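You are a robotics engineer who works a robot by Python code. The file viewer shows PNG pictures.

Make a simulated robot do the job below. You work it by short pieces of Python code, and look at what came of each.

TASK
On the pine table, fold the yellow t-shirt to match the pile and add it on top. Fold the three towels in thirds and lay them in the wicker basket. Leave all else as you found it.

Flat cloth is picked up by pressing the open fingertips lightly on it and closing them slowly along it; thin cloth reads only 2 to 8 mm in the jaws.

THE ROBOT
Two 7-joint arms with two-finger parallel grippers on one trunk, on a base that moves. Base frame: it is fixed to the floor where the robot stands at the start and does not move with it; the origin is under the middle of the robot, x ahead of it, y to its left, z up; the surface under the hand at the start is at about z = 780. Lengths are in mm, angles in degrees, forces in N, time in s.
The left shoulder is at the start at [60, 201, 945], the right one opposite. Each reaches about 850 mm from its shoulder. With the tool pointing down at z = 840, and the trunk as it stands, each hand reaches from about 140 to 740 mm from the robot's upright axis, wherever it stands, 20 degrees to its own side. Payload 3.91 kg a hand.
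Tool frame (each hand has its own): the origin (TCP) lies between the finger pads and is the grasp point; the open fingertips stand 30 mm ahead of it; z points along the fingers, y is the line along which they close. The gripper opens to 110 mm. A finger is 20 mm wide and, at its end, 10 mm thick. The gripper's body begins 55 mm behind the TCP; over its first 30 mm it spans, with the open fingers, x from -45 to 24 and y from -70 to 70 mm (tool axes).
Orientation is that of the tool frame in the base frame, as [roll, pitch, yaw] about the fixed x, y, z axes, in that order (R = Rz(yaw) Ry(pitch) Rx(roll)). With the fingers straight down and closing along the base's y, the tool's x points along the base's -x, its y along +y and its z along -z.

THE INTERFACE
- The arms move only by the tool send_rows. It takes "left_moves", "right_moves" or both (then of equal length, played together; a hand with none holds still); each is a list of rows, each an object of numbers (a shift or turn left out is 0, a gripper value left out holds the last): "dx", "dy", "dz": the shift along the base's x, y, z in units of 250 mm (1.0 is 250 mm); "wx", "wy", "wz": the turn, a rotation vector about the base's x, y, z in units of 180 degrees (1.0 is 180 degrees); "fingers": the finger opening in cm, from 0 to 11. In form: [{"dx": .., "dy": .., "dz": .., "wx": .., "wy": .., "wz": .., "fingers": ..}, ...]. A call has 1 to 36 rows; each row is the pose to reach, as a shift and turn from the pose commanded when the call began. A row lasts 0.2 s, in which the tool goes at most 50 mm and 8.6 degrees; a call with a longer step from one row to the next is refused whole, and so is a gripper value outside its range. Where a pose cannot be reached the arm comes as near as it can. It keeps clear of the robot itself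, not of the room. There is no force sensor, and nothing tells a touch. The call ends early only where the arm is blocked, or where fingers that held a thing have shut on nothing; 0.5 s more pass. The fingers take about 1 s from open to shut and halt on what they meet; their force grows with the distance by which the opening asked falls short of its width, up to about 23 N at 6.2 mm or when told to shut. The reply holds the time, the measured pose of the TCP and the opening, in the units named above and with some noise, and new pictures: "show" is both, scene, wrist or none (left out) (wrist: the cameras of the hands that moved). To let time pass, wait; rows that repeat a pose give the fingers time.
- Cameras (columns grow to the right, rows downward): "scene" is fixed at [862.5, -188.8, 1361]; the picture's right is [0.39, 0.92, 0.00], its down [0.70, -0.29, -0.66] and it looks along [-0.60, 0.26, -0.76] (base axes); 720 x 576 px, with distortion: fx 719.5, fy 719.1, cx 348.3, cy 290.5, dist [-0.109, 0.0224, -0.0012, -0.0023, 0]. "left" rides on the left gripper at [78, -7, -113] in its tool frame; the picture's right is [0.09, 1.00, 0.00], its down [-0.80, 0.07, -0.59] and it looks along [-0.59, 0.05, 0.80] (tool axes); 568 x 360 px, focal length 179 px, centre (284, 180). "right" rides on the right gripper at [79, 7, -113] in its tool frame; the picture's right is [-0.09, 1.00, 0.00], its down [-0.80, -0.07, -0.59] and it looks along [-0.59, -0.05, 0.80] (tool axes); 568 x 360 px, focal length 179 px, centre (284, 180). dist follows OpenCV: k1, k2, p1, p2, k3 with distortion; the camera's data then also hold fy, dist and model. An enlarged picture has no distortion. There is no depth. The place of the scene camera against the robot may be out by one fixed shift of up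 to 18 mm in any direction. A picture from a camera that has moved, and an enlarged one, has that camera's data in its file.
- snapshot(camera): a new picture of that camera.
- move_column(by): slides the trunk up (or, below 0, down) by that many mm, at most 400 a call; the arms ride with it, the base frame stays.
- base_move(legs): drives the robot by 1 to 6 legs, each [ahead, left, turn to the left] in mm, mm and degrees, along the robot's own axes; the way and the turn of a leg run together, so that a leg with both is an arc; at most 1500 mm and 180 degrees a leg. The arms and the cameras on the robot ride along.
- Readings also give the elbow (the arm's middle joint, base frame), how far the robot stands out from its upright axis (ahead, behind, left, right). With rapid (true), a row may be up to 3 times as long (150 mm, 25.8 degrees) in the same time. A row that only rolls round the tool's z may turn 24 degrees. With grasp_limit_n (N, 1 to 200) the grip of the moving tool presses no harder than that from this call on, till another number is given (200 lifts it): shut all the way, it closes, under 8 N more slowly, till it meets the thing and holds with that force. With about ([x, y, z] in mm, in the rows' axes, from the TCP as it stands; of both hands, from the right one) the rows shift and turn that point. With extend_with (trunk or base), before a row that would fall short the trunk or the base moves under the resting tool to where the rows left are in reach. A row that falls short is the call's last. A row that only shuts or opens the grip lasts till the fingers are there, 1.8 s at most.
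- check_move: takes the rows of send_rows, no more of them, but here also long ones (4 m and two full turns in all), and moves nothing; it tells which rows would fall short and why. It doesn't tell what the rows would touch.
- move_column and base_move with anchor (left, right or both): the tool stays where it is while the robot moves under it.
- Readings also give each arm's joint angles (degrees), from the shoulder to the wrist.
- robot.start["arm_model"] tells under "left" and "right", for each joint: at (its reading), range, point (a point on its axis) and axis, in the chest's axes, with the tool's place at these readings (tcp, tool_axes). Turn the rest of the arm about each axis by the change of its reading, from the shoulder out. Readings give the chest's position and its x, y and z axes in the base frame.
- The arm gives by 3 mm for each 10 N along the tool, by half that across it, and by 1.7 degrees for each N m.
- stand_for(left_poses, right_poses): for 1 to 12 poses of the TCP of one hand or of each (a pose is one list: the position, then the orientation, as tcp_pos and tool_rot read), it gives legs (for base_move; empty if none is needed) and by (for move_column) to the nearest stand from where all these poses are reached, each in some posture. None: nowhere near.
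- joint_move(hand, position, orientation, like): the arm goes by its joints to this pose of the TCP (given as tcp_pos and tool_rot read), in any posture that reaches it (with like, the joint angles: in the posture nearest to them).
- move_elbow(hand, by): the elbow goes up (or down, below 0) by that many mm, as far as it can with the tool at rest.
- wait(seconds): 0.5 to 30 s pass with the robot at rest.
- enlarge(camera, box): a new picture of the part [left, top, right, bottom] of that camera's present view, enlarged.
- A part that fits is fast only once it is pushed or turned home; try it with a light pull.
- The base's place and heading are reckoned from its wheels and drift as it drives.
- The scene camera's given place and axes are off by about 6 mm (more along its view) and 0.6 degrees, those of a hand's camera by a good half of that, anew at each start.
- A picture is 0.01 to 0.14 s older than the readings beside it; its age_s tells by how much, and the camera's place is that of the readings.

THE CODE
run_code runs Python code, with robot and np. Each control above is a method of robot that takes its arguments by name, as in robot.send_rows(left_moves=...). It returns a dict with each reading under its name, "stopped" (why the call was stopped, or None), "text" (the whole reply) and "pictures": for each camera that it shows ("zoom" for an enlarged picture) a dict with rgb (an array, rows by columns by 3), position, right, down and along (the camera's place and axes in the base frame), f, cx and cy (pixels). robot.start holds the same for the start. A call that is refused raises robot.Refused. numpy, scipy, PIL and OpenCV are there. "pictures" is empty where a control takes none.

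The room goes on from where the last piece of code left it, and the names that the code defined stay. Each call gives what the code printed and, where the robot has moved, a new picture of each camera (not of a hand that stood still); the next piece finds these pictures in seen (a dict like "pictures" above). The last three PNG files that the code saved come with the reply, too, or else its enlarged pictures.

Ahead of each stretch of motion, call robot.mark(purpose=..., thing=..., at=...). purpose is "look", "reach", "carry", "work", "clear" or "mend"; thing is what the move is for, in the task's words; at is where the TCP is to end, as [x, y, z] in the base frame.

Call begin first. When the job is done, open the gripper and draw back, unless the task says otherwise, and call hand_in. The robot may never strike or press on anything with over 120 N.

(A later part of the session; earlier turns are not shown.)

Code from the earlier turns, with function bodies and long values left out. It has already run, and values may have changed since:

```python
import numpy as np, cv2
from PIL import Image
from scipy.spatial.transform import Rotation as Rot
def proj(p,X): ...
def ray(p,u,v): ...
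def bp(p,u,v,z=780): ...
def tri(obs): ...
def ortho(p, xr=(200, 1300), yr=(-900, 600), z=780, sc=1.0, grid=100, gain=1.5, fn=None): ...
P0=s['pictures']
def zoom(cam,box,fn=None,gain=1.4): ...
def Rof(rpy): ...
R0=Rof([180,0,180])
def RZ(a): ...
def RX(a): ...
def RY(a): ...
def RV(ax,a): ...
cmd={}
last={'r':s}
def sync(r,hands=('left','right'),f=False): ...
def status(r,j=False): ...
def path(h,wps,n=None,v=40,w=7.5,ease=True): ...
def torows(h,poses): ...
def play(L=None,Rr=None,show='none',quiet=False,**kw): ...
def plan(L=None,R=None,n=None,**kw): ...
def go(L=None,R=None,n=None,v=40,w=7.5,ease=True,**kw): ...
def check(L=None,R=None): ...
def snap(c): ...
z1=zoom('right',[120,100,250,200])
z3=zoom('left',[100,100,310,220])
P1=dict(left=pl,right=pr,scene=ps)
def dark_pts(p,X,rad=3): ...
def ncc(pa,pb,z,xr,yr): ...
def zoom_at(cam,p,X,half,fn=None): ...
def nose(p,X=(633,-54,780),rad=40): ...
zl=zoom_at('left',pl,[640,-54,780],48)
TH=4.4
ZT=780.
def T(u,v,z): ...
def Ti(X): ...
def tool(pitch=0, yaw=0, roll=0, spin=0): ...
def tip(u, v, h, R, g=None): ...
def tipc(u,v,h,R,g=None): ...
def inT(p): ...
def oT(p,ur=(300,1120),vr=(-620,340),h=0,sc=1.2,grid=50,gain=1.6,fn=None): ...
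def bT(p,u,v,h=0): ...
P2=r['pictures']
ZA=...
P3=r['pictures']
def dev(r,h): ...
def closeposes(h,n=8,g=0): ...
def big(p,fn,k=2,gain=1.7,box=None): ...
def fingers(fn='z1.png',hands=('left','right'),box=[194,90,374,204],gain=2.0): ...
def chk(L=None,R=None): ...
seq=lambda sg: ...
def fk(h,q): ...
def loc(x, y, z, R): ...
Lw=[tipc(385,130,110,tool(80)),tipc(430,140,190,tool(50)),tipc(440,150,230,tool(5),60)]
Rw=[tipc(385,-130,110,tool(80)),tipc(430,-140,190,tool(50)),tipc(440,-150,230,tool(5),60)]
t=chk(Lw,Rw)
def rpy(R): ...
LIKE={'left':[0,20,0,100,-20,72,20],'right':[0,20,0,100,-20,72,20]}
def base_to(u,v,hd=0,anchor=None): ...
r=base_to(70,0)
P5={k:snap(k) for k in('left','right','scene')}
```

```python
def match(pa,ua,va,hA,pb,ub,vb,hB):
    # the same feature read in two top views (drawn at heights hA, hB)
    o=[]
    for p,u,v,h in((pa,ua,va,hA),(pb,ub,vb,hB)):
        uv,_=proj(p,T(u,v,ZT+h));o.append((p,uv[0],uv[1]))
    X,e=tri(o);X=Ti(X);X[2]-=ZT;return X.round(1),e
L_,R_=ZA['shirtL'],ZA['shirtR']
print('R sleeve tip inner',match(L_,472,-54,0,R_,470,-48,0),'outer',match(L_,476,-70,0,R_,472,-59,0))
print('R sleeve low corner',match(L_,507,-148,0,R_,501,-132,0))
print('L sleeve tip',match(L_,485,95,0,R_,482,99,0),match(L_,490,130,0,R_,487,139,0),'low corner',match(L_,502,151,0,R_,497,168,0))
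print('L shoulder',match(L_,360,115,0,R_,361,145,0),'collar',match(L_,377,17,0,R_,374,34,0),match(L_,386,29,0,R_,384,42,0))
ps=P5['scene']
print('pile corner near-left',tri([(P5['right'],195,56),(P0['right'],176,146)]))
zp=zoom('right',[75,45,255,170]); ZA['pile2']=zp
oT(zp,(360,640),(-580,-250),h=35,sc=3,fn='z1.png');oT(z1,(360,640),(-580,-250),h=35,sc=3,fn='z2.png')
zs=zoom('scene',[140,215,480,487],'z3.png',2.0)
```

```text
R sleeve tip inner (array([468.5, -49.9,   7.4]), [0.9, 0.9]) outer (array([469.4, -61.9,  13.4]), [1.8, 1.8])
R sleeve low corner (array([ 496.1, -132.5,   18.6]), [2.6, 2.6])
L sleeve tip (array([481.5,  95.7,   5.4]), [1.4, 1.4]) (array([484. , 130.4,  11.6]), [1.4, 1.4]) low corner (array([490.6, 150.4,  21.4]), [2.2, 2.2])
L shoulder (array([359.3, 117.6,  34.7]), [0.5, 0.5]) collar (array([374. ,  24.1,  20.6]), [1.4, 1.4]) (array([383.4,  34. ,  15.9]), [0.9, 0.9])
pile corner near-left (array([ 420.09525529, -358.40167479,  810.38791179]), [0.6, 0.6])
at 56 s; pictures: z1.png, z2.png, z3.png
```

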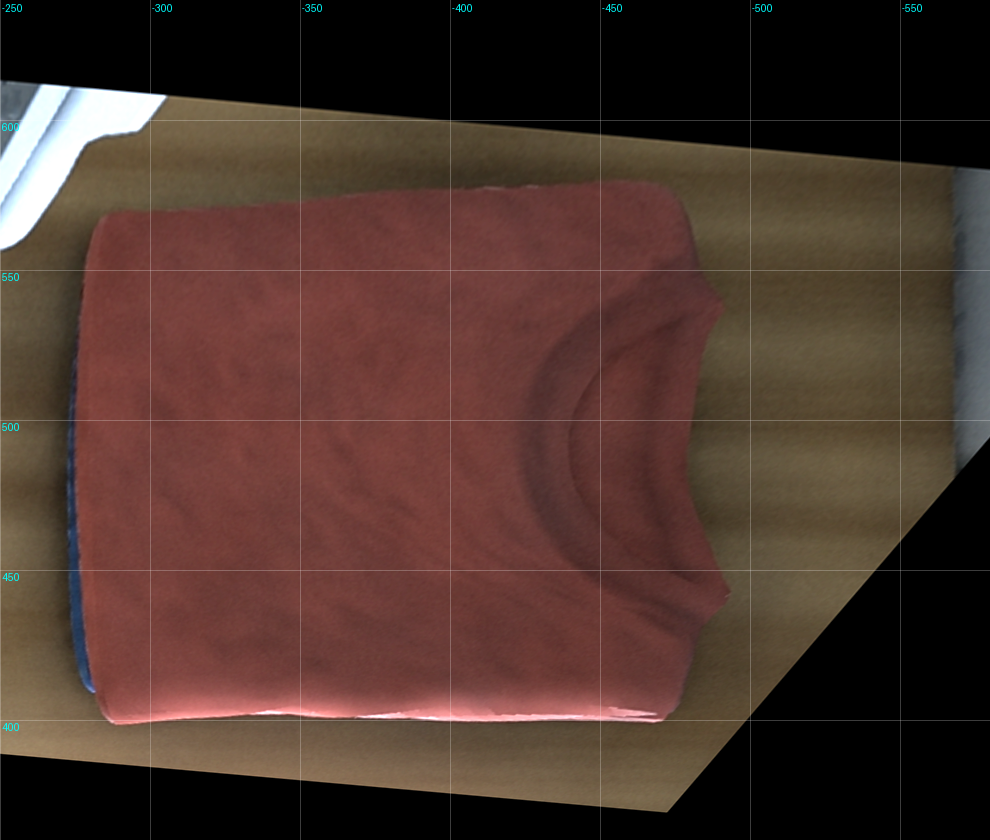

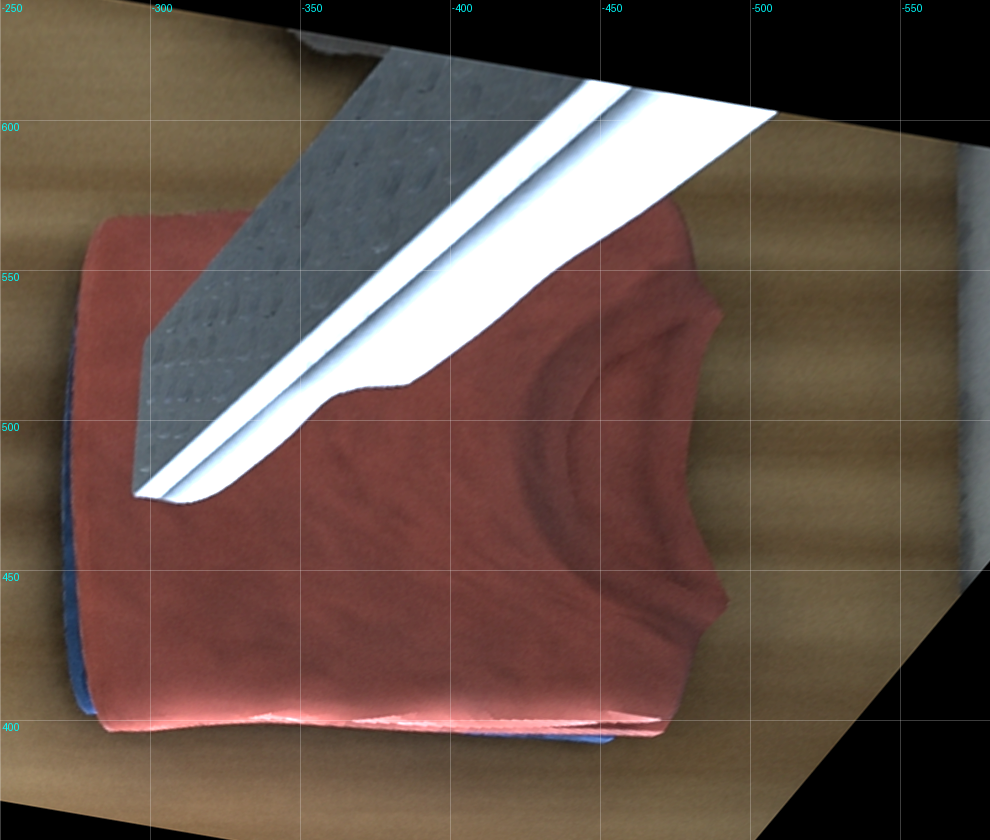

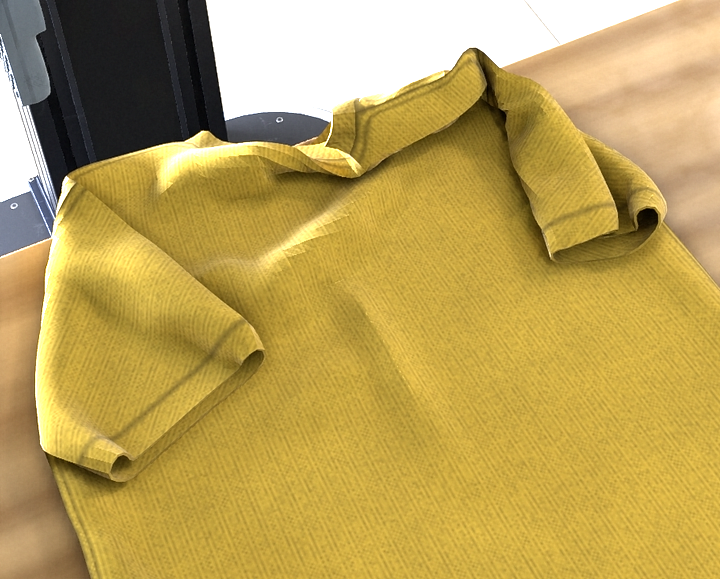

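```python
Lw=[tip(432,68,60,tool(-18),36),tip(420,68,6,tool(-18),36)]
Rw=[tip(462,-130,110,tool(0,10),44),tip(460,-115,80,tool(0,15),44)]
Lw2=[tip(350,68,5,tool(-22)),tip(322,68,4,tool(-24)),tip(318,68,50,tool(-24))]
t=chk(Lw+Lw2,Rw+[Rw[-1]]*3)
if 'every row' in t:
    robot.mark(purpose='reach',thing='yellow t-shirt (collar)',at=list(Lw[-1][0]))
    r=go(Lw,Rw,quiet=True);print(dev(r,'left'))
    robot.mark(purpose='work',thing='yellow t-shirt (smooth the collar)',at=list(Lw2[1][0]))
    r=go(Lw2,None,v=18,show='both');status(r,True)
    zs=zoom('scene',[140,190,480,462],'z3.png',2.0)
```

```text
every row is in reach
[-0.7 -0.2 -0. ]
t 60.3 stopped None
left [323.7, -8.7, 861.1] [179.9, -23.8, -175.5] gap 35.8 | cmd [324.   -8.9 860.7] 36 
right [467.0, -181.6, 890.1] [179.8, -0.1, -160.9] gap 44.0 | cmd [ 467.5 -181.4  890. ] 44 
t 60.3 stopped None
left [323.7, -8.7, 861.1] [179.9, -23.8, -175.5] gap 35.8 | cmd [324.   -8.9 860.7] 36 ('J', [-14.0, 50.5, 9.4, 121.2, -23.6, 41.3, 48.7], 'E', [362.0, 149.0, 1319.0])
right [467.0, -181.6, 890.1] [179.8, -0.1, -160.9] gap 44.0 | cmd [ 467.5 -181.4  890. ] 44 ('J', [-9.1, 39.8, 4.4, 116.8, -41.0, 35.2, 34.0], 'E', [358.0, -327.0, 1351.0])
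at 61 s; pictures: scene, right, left, z3.png
```

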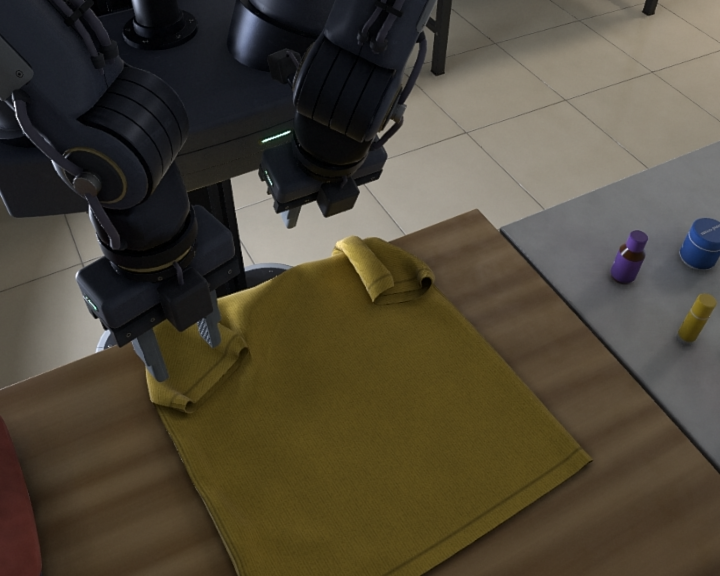

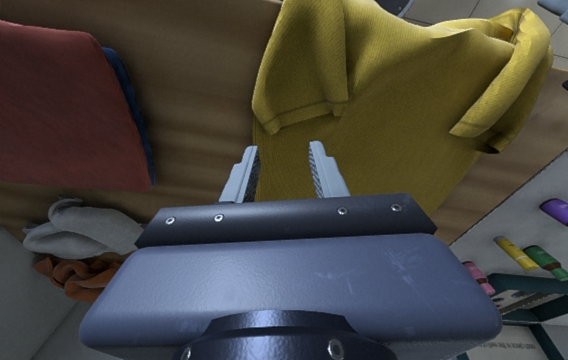

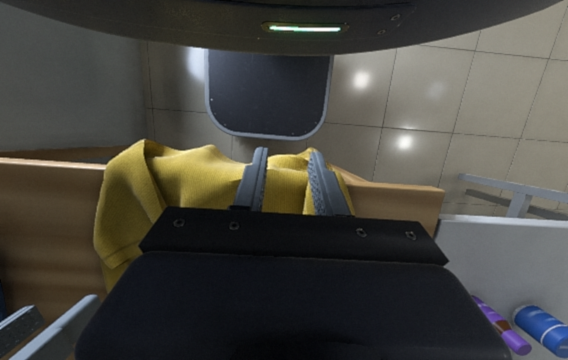

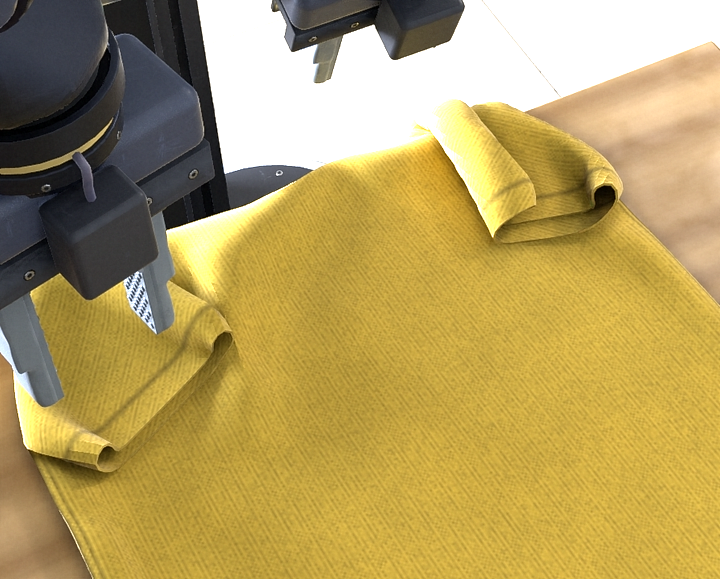

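```python
P6={k:snap(k) for k in('right','scene')}
oT(P6['scene'],(280,820),(-300,300),sc=1.8,fn='z1.png');oT(P6['right'],(280,820),(-300,300),sc=1.8,fn='z2.png');
```

```text
at 61 s; pictures: z1.png, z2.png
```

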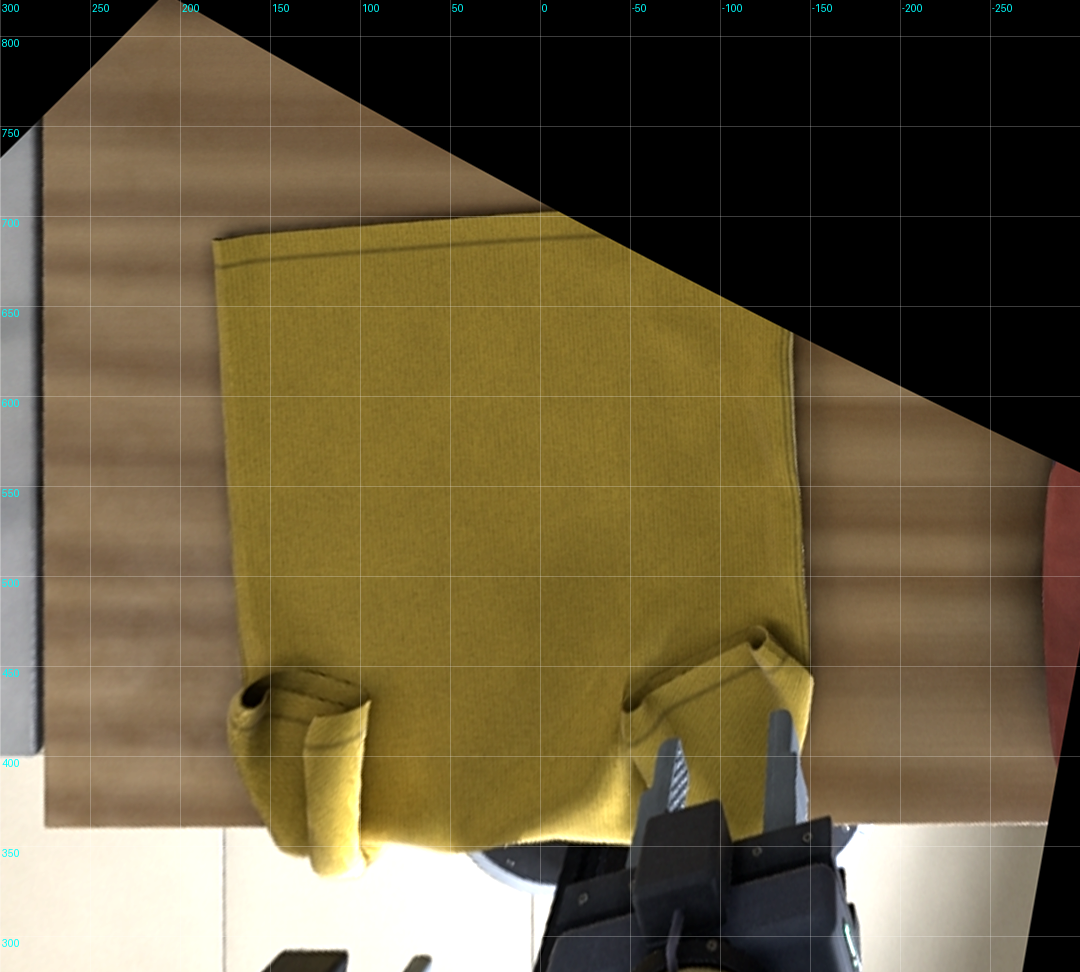

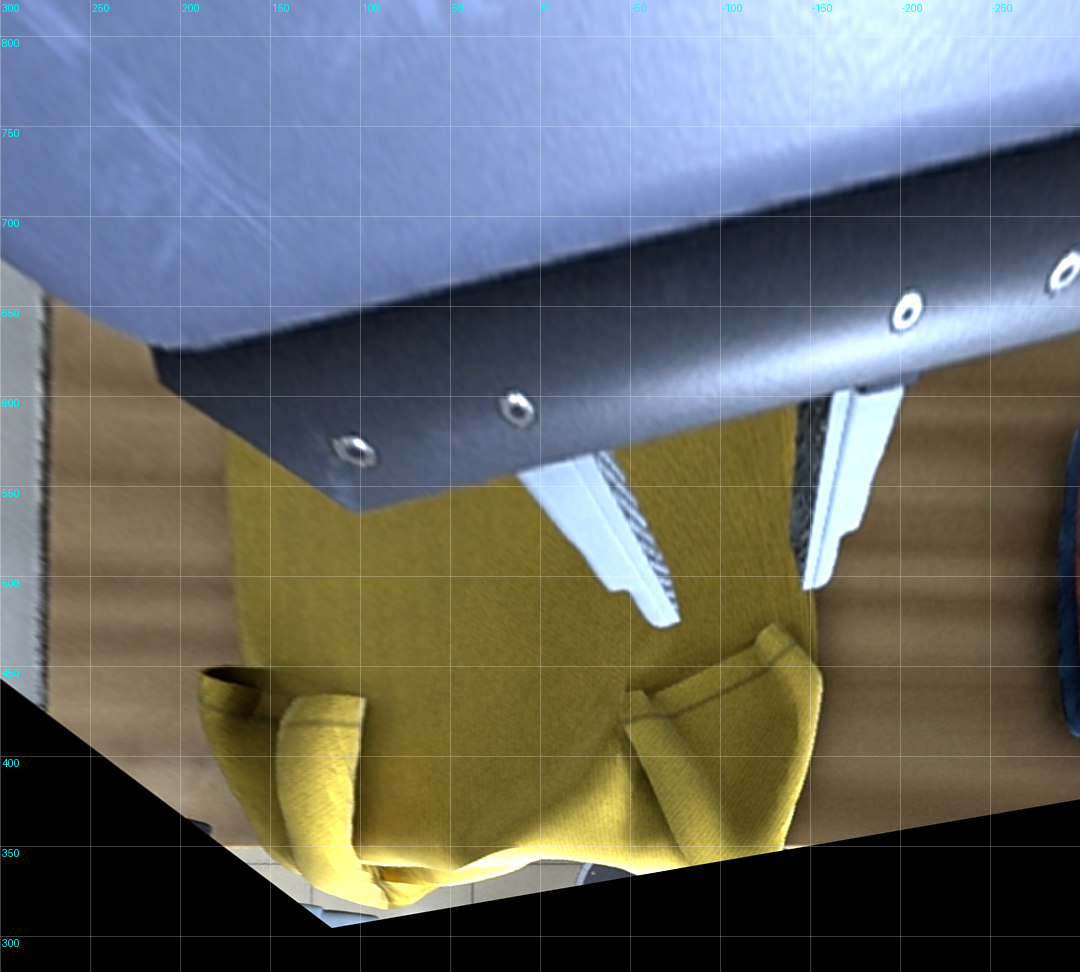

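```python
Lw=[tip(420,110,90,tool(-8),40),tip(640,134,50,tool(15,4),40),tip(666,134,14,tool(15,4),40)]
Rw=[tip(560,-115,80,tool(8,8),40),tip(670,-101,40,tool(15,4),40),tip(685,-99,14,tool(15,4),40)]
Lw2=[tip(760,118,1,tool(15))];Rw2=[tip(760,-118,1,tool(15))]
t=chk(Lw+Lw2,Rw+Rw2)
if 'every row' in t:
    robot.mark(purpose='mend',thing='yellow t-shirt (slide back onto the table)',at=list(Lw2[-1][0]))
    r=go(Lw,Rw,quiet=True)
    r=go([tip(666,134,1,tool(15,4))],[tip(685,-99,1,tool(15,4))],n=3,show='both');print(dev(r,'left'),dev(r,'right'))
```

```text
every row is in reach
t 64.9 stopped None
left [645.8, 81.7, 813.6] [-180.0, 14.8, -171.5] gap 39.8 | cmd [646.1  81.6 812. ] 40.0 
right [682.0, -148.9, 813.1] [-179.9, 15.1, -171.8] gap 31.0 | cmd [ 682.9 -149.3  812. ] 40 
[-0.3  0.1  1.6] [-0.9  0.4  1.1]
at 65 s; pictures: scene, right, left
```

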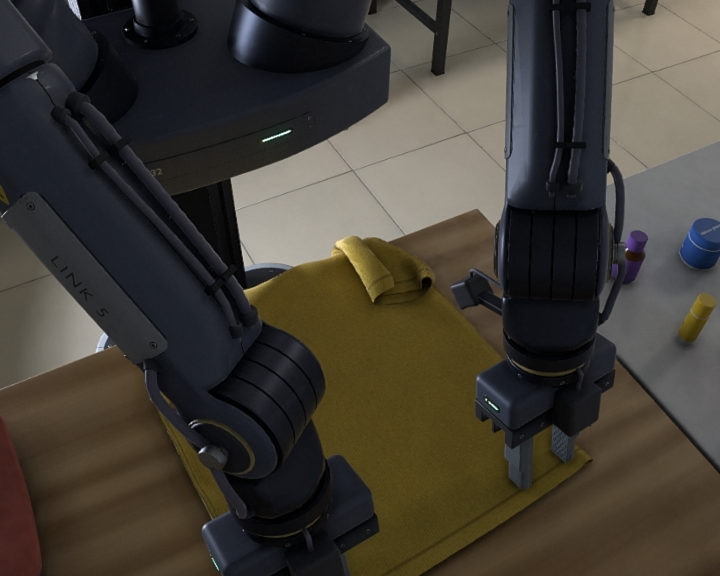

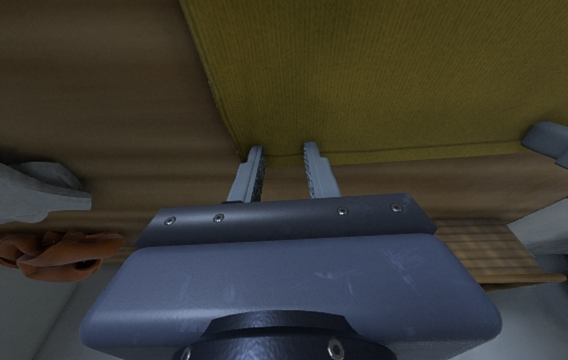

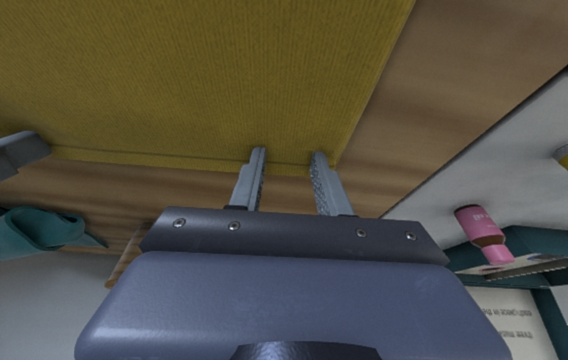

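```python
_torows=torows
def torows(h,poses):
    # opening changes only in steps of 4 mm or more, so that none is rounded up
    g=cmd[h][2];out=[]
    for i,(p,R,gg) in enumerate(poses):
        rest=[q[2] for q in poses[i:]]
        if abs(gg-g)>=4:
            nxt=[x for x in rest if abs(x-gg)>=4]
            g=gg if nxt else rest[-1]
        out.append([p,R,g])
    return _torows(h,out)
r=go([tip(762,118,1,tool(15))],[tip(762,-116,1,tool(15))],v=14,show='scene');print(dev(r,'left'),dev(r,'right'))
oT(r['pictures']['scene'],(280,820),(-300,300),sc=1.8,fn='z1.png');
```

```text
t 67.4 stopped None
left [742.1, 74.0, 813.5] [-179.9, 14.7, -175.6] gap 39.8 | cmd [743.   73.5 812. ] 40.0 
right [760.2, -159.5, 812.9] [-179.9, 14.8, -175.6] gap 40.2 | cmd [ 760.9 -159.8  812. ] 40 
[-0.9  0.5  1.5] [-0.7  0.3  0.9]
at 67 s; pictures: scene, right, left, z1.png
```

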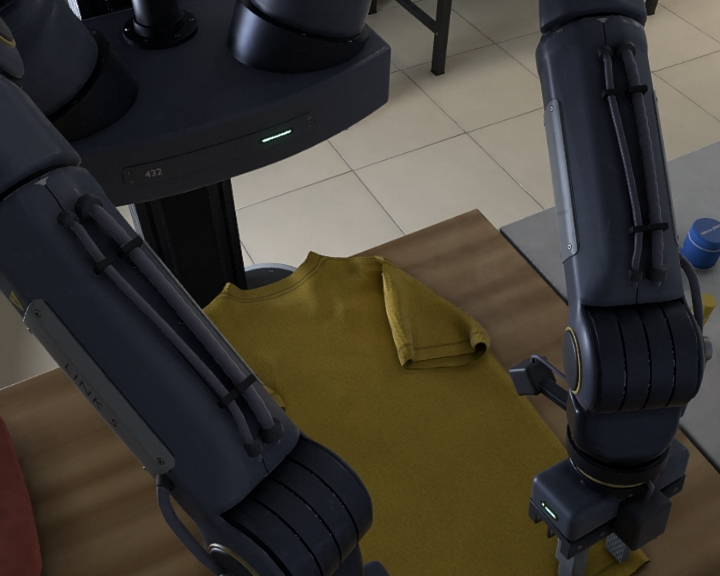

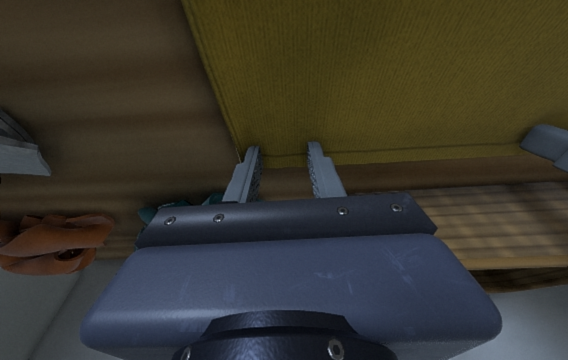

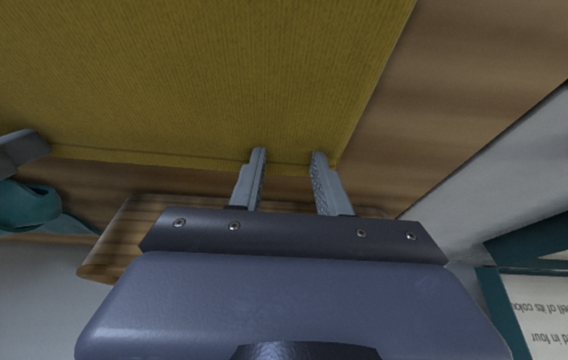

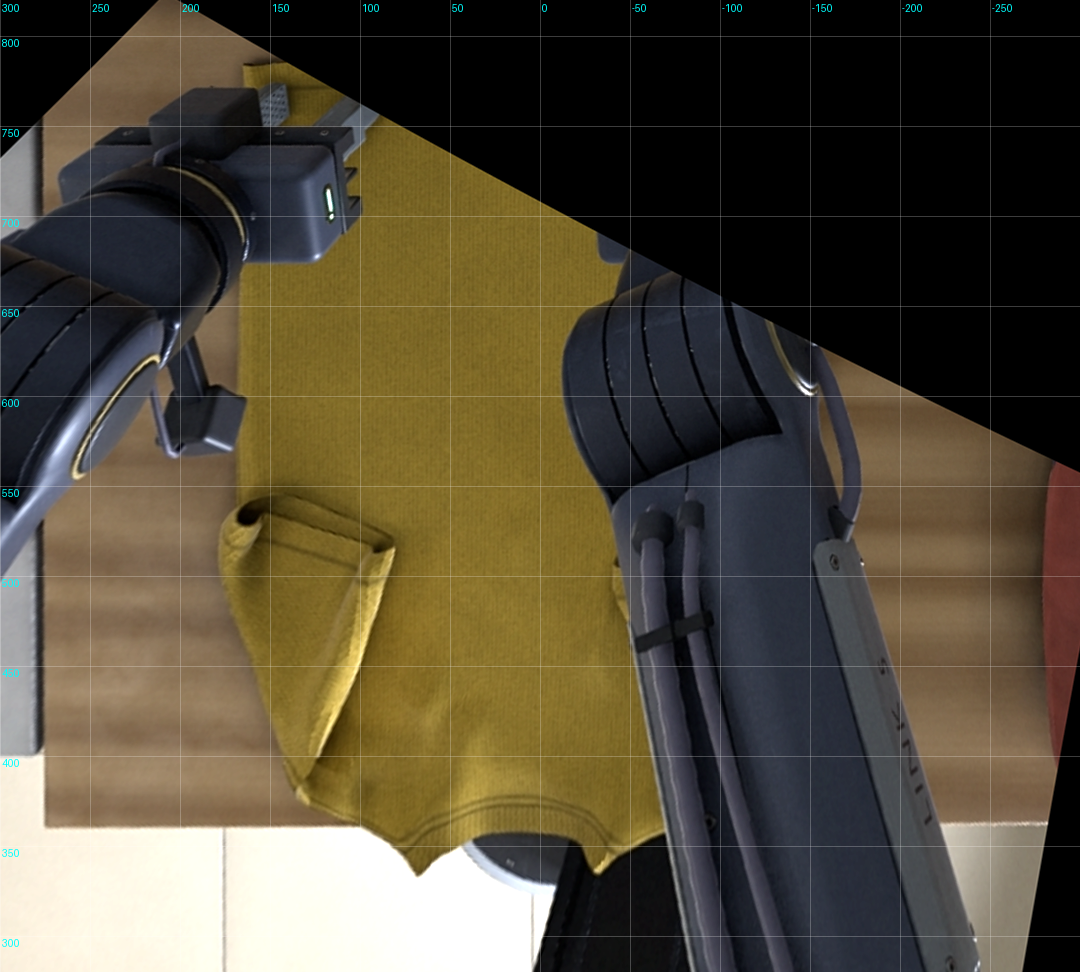

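```python
Lw=[tip(760,116,40,tool(15),34),tip(740,50,90,tool(25),34)]
Rw=[tip(755,-116,40,tool(15),44),tip(600,-90,80,tool(12,12),44),tip(490,-55,60,tool(10,22),44)]
L2=[tip(740,50,90,tool(25)),tip(750,-60,70,tool(33)),tip(768,-150,2,tool(34)),tipc(768,-110,42,tool(30,0,-15)),tipc(768,-75,40,tool(28,0,-30)),tipc(768,-47,10,tool(26,0,-42))]
R2=[tip(497,-55,5,tool(10,22)),tipc(470,-140,95,tool(10,22)),tipc(452,-205,60,tool(10,22)),tipc(445,-110,155,tool(15,35)),tipc(445,0,130,tool(22,48)),tipc(445,78,12,tool(25,58))]
t=chk(Lw[:1]+Lw+L2,Rw+R2)
if 'every row' in t:
    robot.mark(purpose='reach',thing='yellow t-shirt (right sleeve)',at=list(R2[0][0]))
    r=go(Lw,Rw,show='both');P7=r['pictures']
    zr=zoom('right',[170,20,400,166]);oT(zr,(400,600),(-200,60),h=8,sc=4,fn='z1.png',gain=2)
    oT(P7['scene'],(280,820),(-300,300),sc=1.8,fn='z2.png');
```

```text
every row is in reach
t 70.6 stopped None
left [721.2, 5.0, 900.6] [-180.0, 25.1, -175.4] gap 33.8 | cmd [721.3   3.7 900.6] 34 
right [487.7, -121.4, 871.2] [179.8, 10.0, -153.8] gap 44.2 | cmd [ 488.1 -121.6  870.9] 44
at 71 s; pictures: scene, right, left, z1.png, z2.png
```

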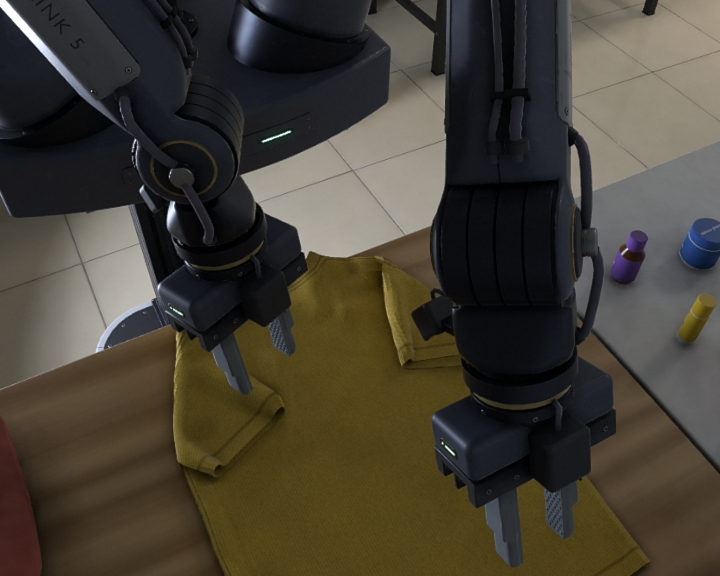

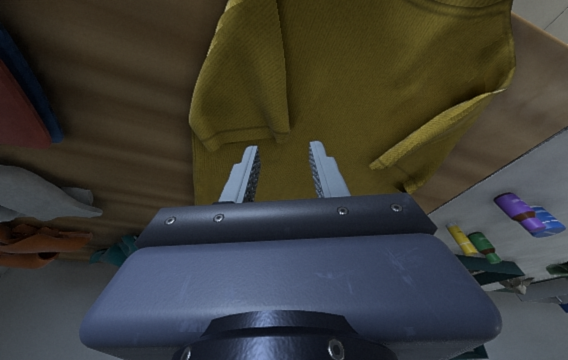

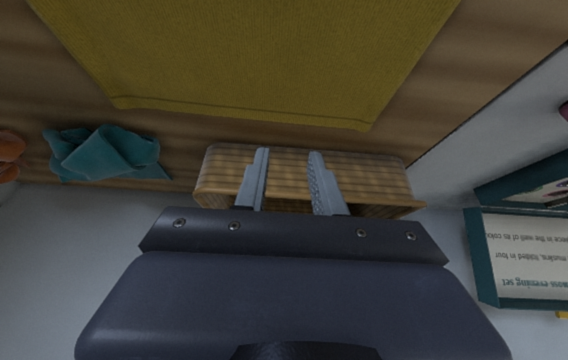

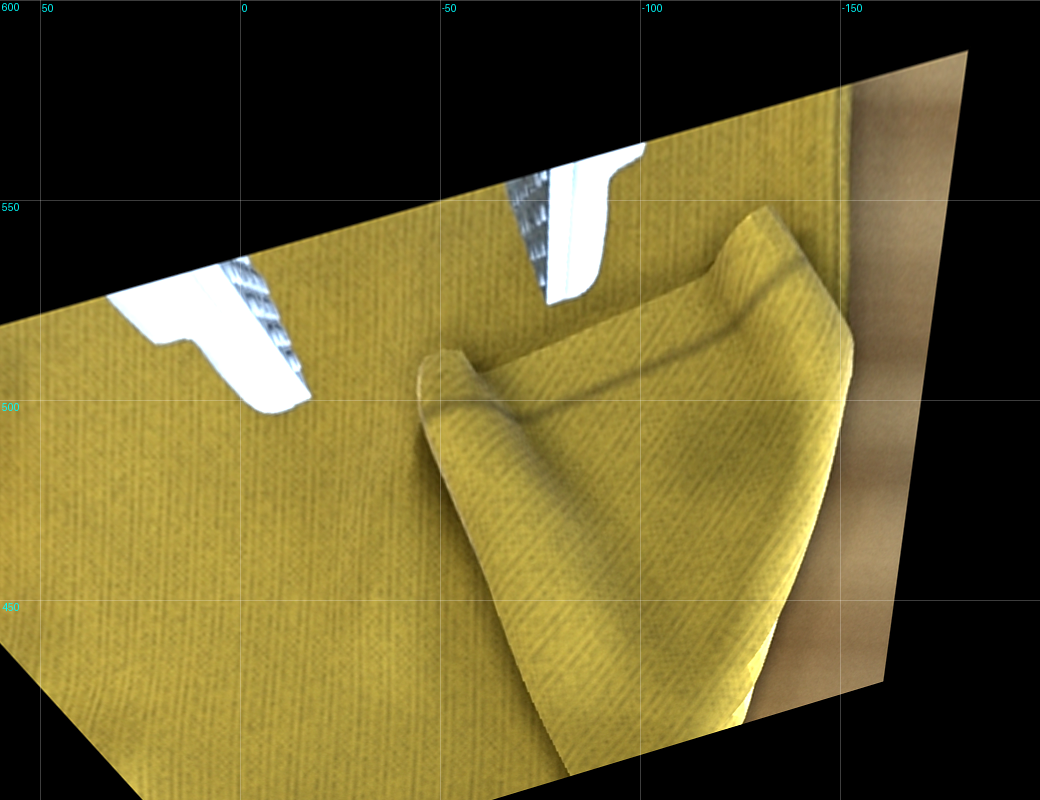

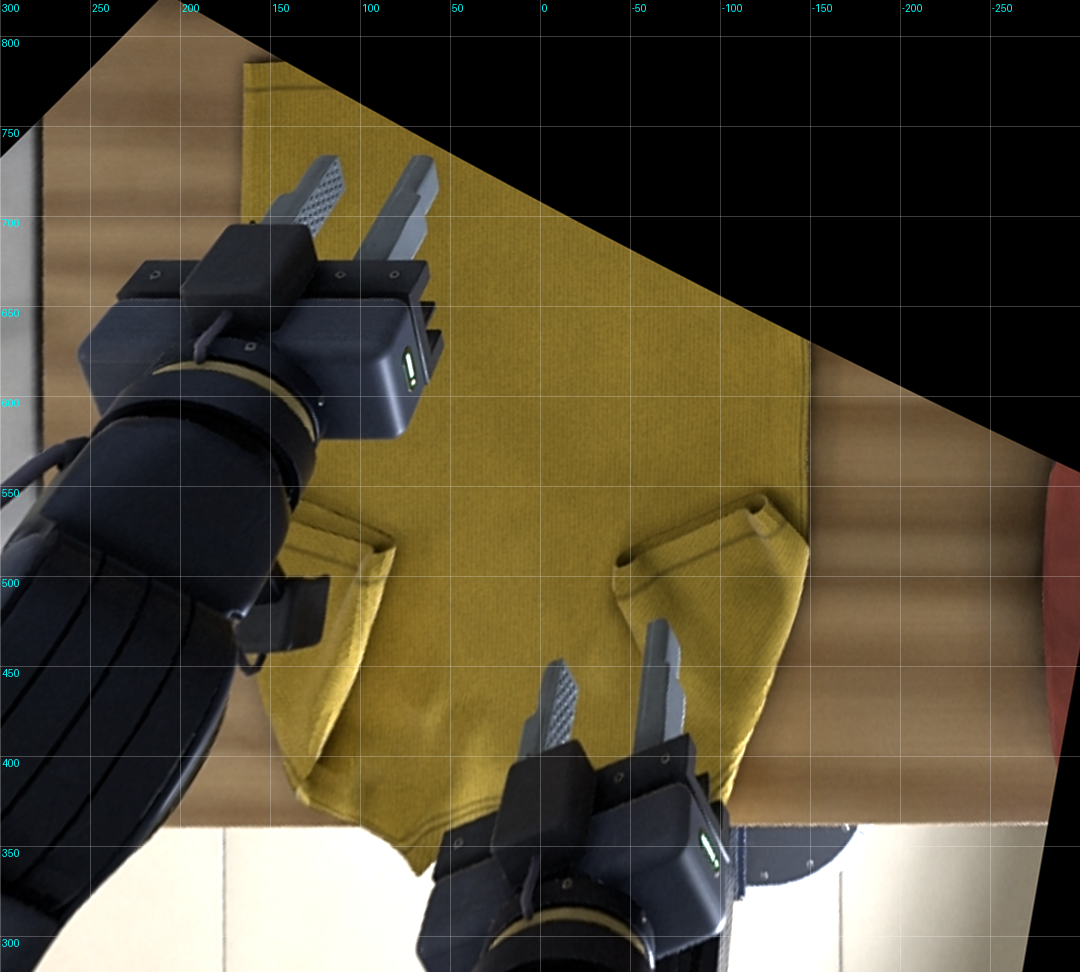

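```python
print('hem corners',bT(P7['left'],118,111),bT(P7['left'],369,132))
r=go(None,[tip(494,-58,5,tool(10,22))],n=4,quiet=True);print(dev(r,'right'))
r=play(None,closeposes('right',3),show='both')
fingers(hands=('right',))
```

```text
hem corners [ 795.4 -173.5  780. ] [792.9 176.1 780. ]
[-0.5 -0.4  0.5]
t 79.2 stopped None
left [721.7, 4.1, 900.8] [-180.0, 25.1, -175.4] gap 33.8 | cmd [721.3   3.7 900.6] 34 
right [491.5, -123.8, 816.5] [-180.0, 10.0, -153.7] gap 3.5 | cmd [ 492.3 -124.2  815.9] 0.0
at 79 s; pictures: scene, right, z1.png
```

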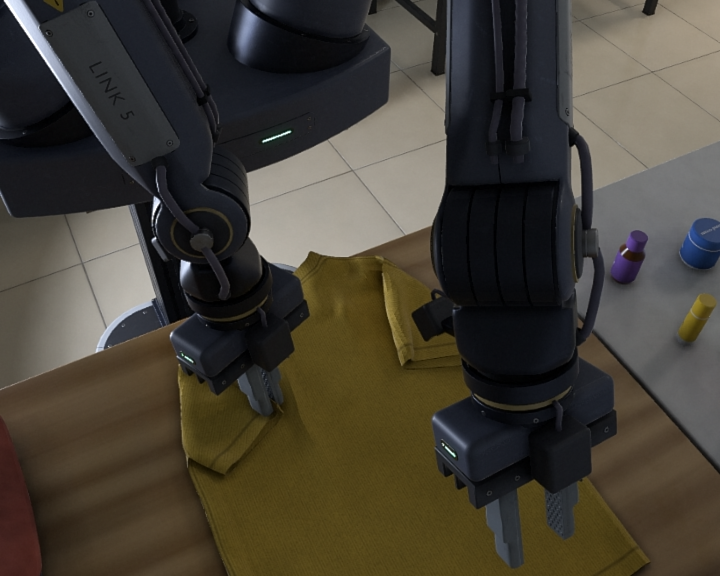

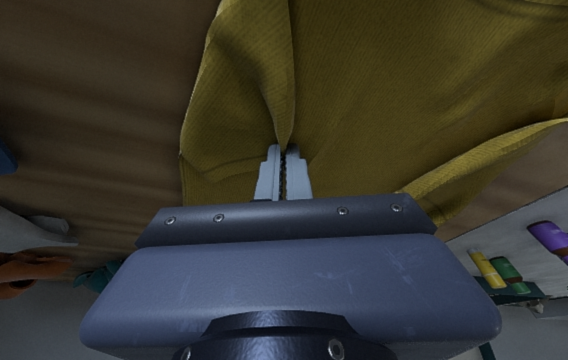

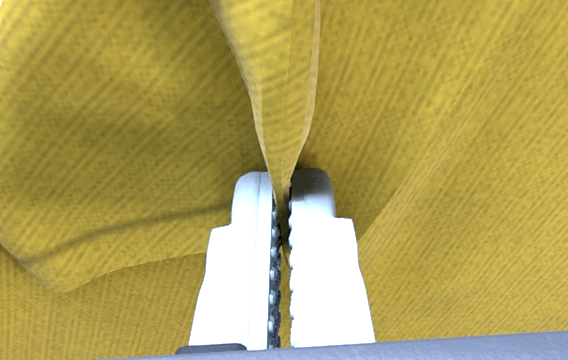

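```python
from scipy.optimize import least_squares
ZC=782.5
views=[('left',P0['left']),('left',P1['left']),('left',P2['left']),('left',P3['left']),('left',z3),('left',zl),('right',P0['right']),('right',P1['right']),('right',P2['right']),('right',P3['right']),('right',zr if False else P1['right']),('scene',P0['scene'])]
views=[v for i,v in enumerate(views) if i!=10]
feats=[(633,0),(690,28),(690,-30),(748,0),(812,60),(812,-60),(778,141),(778,-141),(708,255),(708,-255),(622,203),(624,-205),(633,166),(635,-168),(375,162),(375,-164),(700,150),(700,-142)]
def patch(p,u,v,r,sc=2):
    a=np.array(ortho(inT(p),(u-r,u+r),(v-r,v+r),ZC,sc,0,1)).astype(np.float32)
    ok=(a.sum(2)>0).mean()>0.98 and ((a[...,2]>a[...,0]+6).mean()<0.01)
    g=a/(a.mean((0,1))+1e-3)
    return cv2.GaussianBlur(g,(0,0),2.0),ok
obs=[]
for j,(u,v) in enumerate(feats):
    c=[(i,)+patch(p,u,v,22) for i,(k,p) in enumerate(views)];c=[x for x in c if x[2]]
    if len(c)<2: continue
    res=lambda i:views[i][1]['f']/np.linalg.norm(views[i][1]['position']-T(u,v,ZC))
    ref=max([x for x in c if x[0] not in(3,9)] or c,key=lambda x:res(x[0]))
    for i,_,_ in c:
        S,ok=patch(views[i][1],u,v,36)
        m=cv2.matchTemplate(S,ref[1],cv2.TM_CCOEFF_NORMED);_,mx,_,(a,b)=cv2.minMaxLoc(m)
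        if mx>0.85 and 0<a<m.shape[1]-1 and 0<b<m.shape[0]-1:
            uu=u-(b-28)/2;vv=v-(a-28)/2
            uv,_=proj(views[i][1],T(uu,vv,ZC));obs.append((j,i,uv))
print(len(obs),[sum(o[1]==i for o in obs) for i in range(len(views))])
def corr(p,x):
    B=np.stack([p['right'],p['down'],p['along']],1);q=dict(p)
    q['position']=p['position']+B@x[:3];B2=B@Rot.from_rotvec(np.radians(x[3:6])).as_matrix()
    q['right'],q['down'],q['along']=B2.T;return q
ci={'left':0,'right':6,'scene':12}
def resid(x,raw=False):
    out=[]
    for j,i,uv in obs:
        k,p=views[i];q=corr(p,x[ci[k]:ci[k]+6]);X=bp(q,uv[0],uv[1],ZC);out+=list(Ti(X)[:2]-np.array(feats[j])-x[18+2*j:20+2*j])
    if raw:return np.array(out)
    sg=np.array([2.2]*3+[.3]*3+[2.2]*3+[.3]*3+[8]*3+[.5]*3)
    return np.r_[np.array(out)/1.0,x[:18]/sg,x[18:]/30]
x0=np.zeros(18+2*len(feats));sol=least_squares(resid,x0,loss='soft_l1')
print(resid(x0,1).std(),resid(sol.x,1).std());print(sol.x[:18].reshape(3,6).round(2))
CAL={k:sol.x[i:i+6] for k,i in ci.items()}
q=corr(P7['left'],CAL['left']);print('hem',bT(q,118,111,2.5),bT(q,369,132,2.5))
```

```text
59 [6, 9, 9, 3, 11, 2, 0, 1, 7, 3, 8]
3.75875466262112 0.6260233201073512
[[-0.5  -3.31  1.23 -0.15 -0.11  0.06]
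 [ 1.23  1.98 -0.54 -0.13  0.22 -0.22]
 [-2.21 -5.2  -2.65  0.24 -0.19 -0.63]]
hem [ 789.6 -168.2  782.5] [787.9 171.3 782.5]
at 79 s; pictures: none, as the robot has not moved
```

```python
def snap(c): return corr(robot.snapshot(camera=c)['pictures'][c],CAL[c])
def zoom(cam,box,fn=None,gain=1.4):
    p=robot.enlarge(camera=cam,box=box)['pictures']['zoom']
    if fn: Image.fromarray(np.clip(p['rgb']*gain,0,255).astype(np.uint8)).save(fn)
    return corr(p,CAL[cam])
def pics(r): return {k:corr(p,CAL[k]) for k,p in r['pictures'].items()}
robot.mark(purpose='work',thing='yellow t-shirt (fold right side in)',at=list(tipc(445,78,12,tool(25,58))[0]))
Lw=[tip(745,-40,80,tool(32)),tip(762,-150,30,tool(34))]
Rw=[tipc(488,-75,55,tool(10,22)),tipc(470,-140,90,tool(10,22)),tipc(452,-200,62,tool(10,22))]
r=go(Lw,Rw,v=25,show='both');P8=pics(r);status(r,True)
zl_=zoom('left',[170,30,400,176]);oT(zl_,(680,840),(-260,-60),h=2,sc=5,fn='z1.png',gain=2,grid=20)
oT(P8['scene'],(280,820),(-300,300),sc=1.8,fn='z2.png');
```

```text
t 82.4 stopped None
left [754.7, -193.9, 839.0] [179.8, 33.9, -175.8] gap 33.8 | cmd [ 754.5 -194.4  839.3] 34 
right [460.8, -268.7, 871.4] [-180.0, 10.0, -153.7] gap 2.5 | cmd [ 461.3 -269.   871.5] 0.0 
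t 82.4 stopped None
left [754.7, -193.9, 839.0] [179.8, 33.9, -175.8] gap 33.8 | cmd [ 754.5 -194.4  839.3] 34 ('J', [-33.2, 92.7, -6.4, 33.9, -43.4, 41.8, 58.7], 'E', [406.0, -42.0, 1144.0])
right [460.8, -268.7, 871.4] [-180.0, 10.0, -153.7] gap 2.5 | cmd [ 461.3 -269.   871.5] 0.0 ('J', [0.4, 33.5, -5.3, 127.8, -58.1, 14.6, 27.8], 'E', [333.0, -370.0, 1360.0])
at 83 s; pictures: scene, right, left, z1.png, z2.png
```

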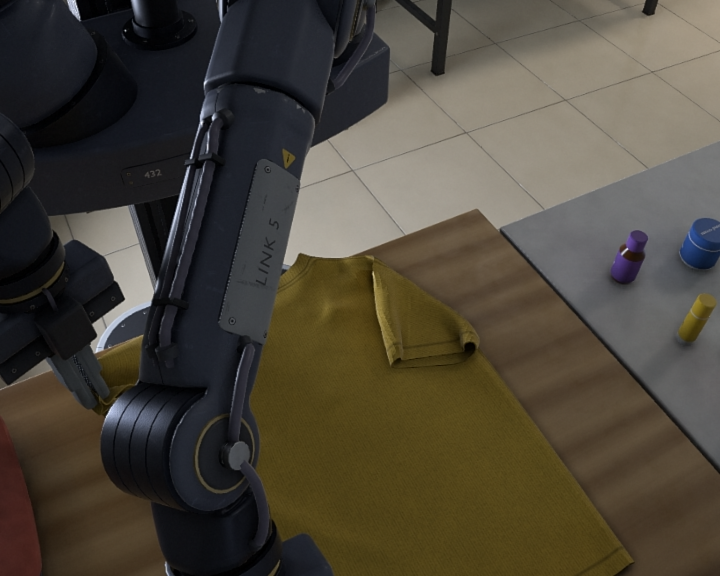

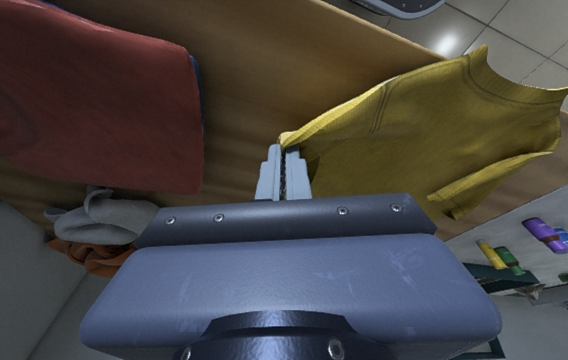

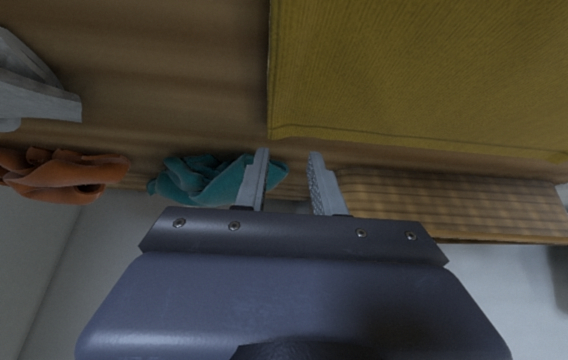

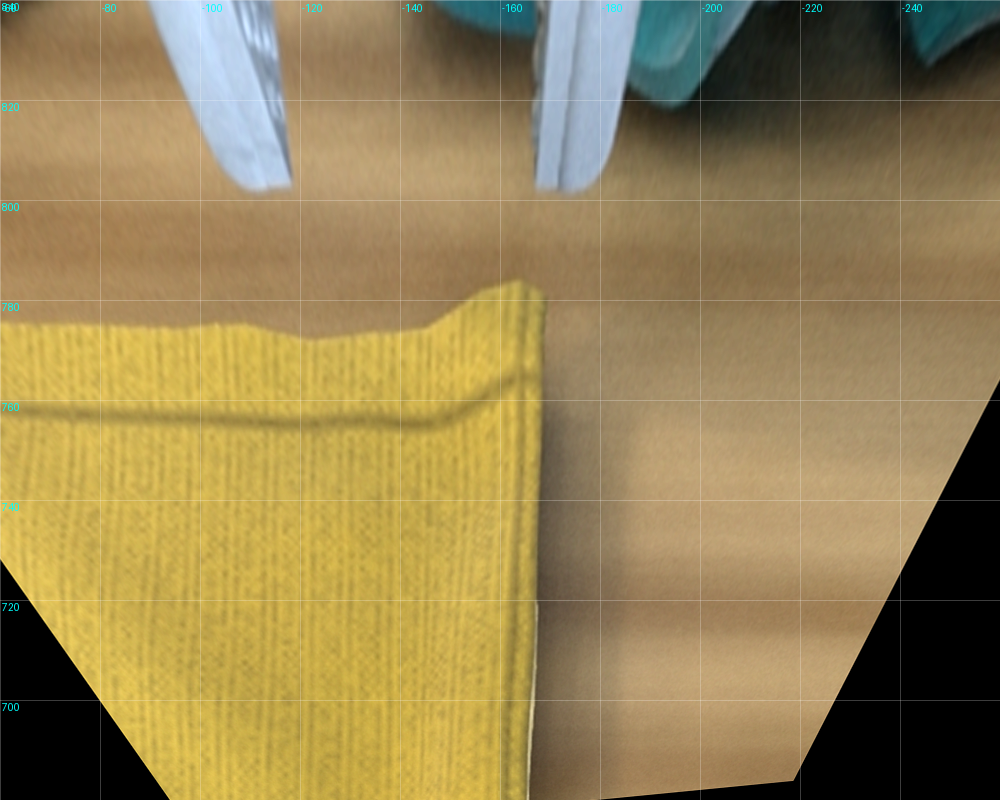

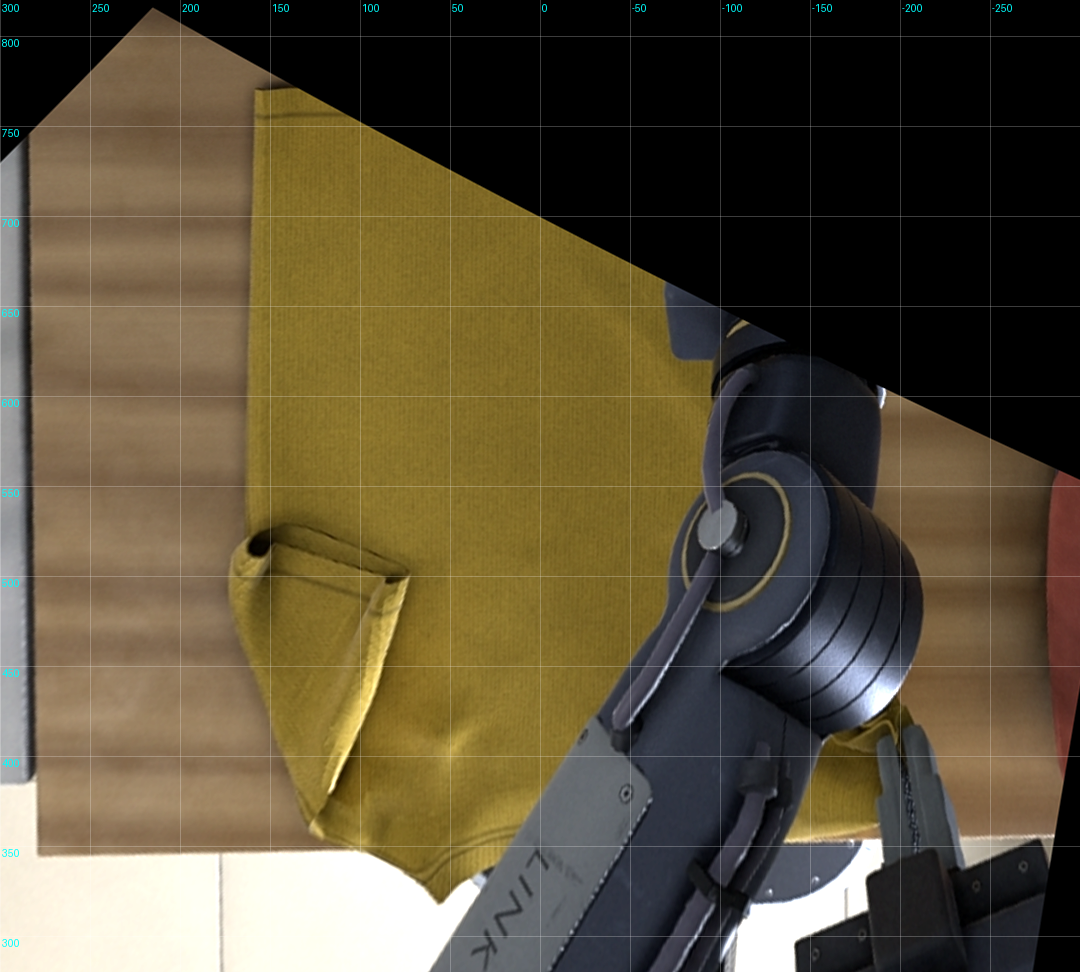

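```python
robot.mark(purpose='reach',thing='yellow t-shirt (right hem corner)',at=list(tip(764,-154,1.5,tool(34))[0]))
r=go([tip(764,-154,1.5,tool(34))],None,n=4,quiet=True);print(dev(r,'left'))
def pinchposes(h,shift=(0,0,0),n=4,g=0):
    p,R,g0=cmd[h];d=RZ(TH).apply(shift);out=[]
    for i in range(n+1):
        fg=min(1,(i+1)/n);fp=i/n
        out.append([p+d*fp,R,g0+(g-g0)*fg])
    return out+[out[-1]]
r=play(pinchposes('left',(0,13,0)),None,show='wrist');print(dev(r,'left'))
fingers(hands=('left',))
```

```text
[-0.1  0.4  1.6]
t 85.7 stopped None
left [755.2, -185.2, 812.6] [179.9, 34.1, -175.7] gap 3.2 | cmd [ 755.8 -185.3  810.8] 0 
right [461.2, -268.4, 871.7] [-180.0, 10.0, -153.7] gap 2.5 | cmd [ 461.3 -269.   871.5] 0.0 
[-0.6  0.1  1.8]
at 86 s; pictures: scene, left, z1.png
```

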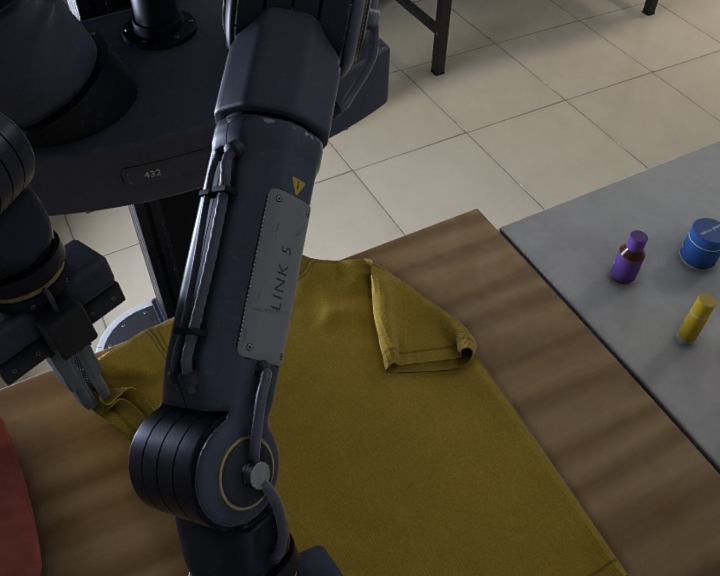

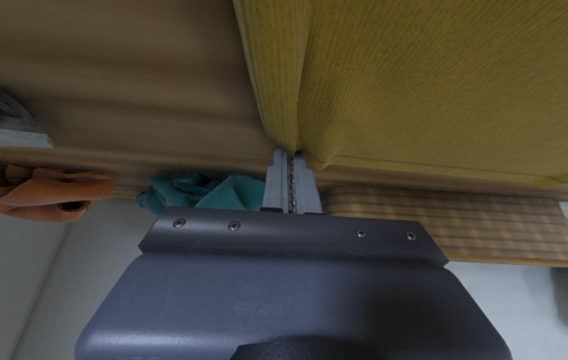

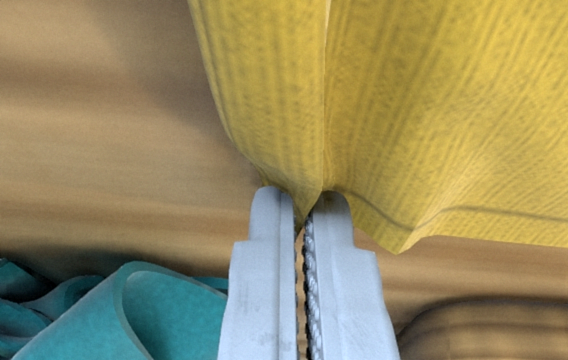

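```python
ps=snap('scene');pl=snap('left');pr=snap('right')
oT(ps,(280,820),(-300,300),h=2,sc=1.8,fn='z1.png');oT(pr,(280,620),(-300,300),h=2,sc=1.8,fn='z2.png');oT(pl,(650,850),(-300,300),h=2,sc=1.8,fn='z3.png');
```

```text
at 86 s; pictures: z1.png, z2.png, z3.png
```

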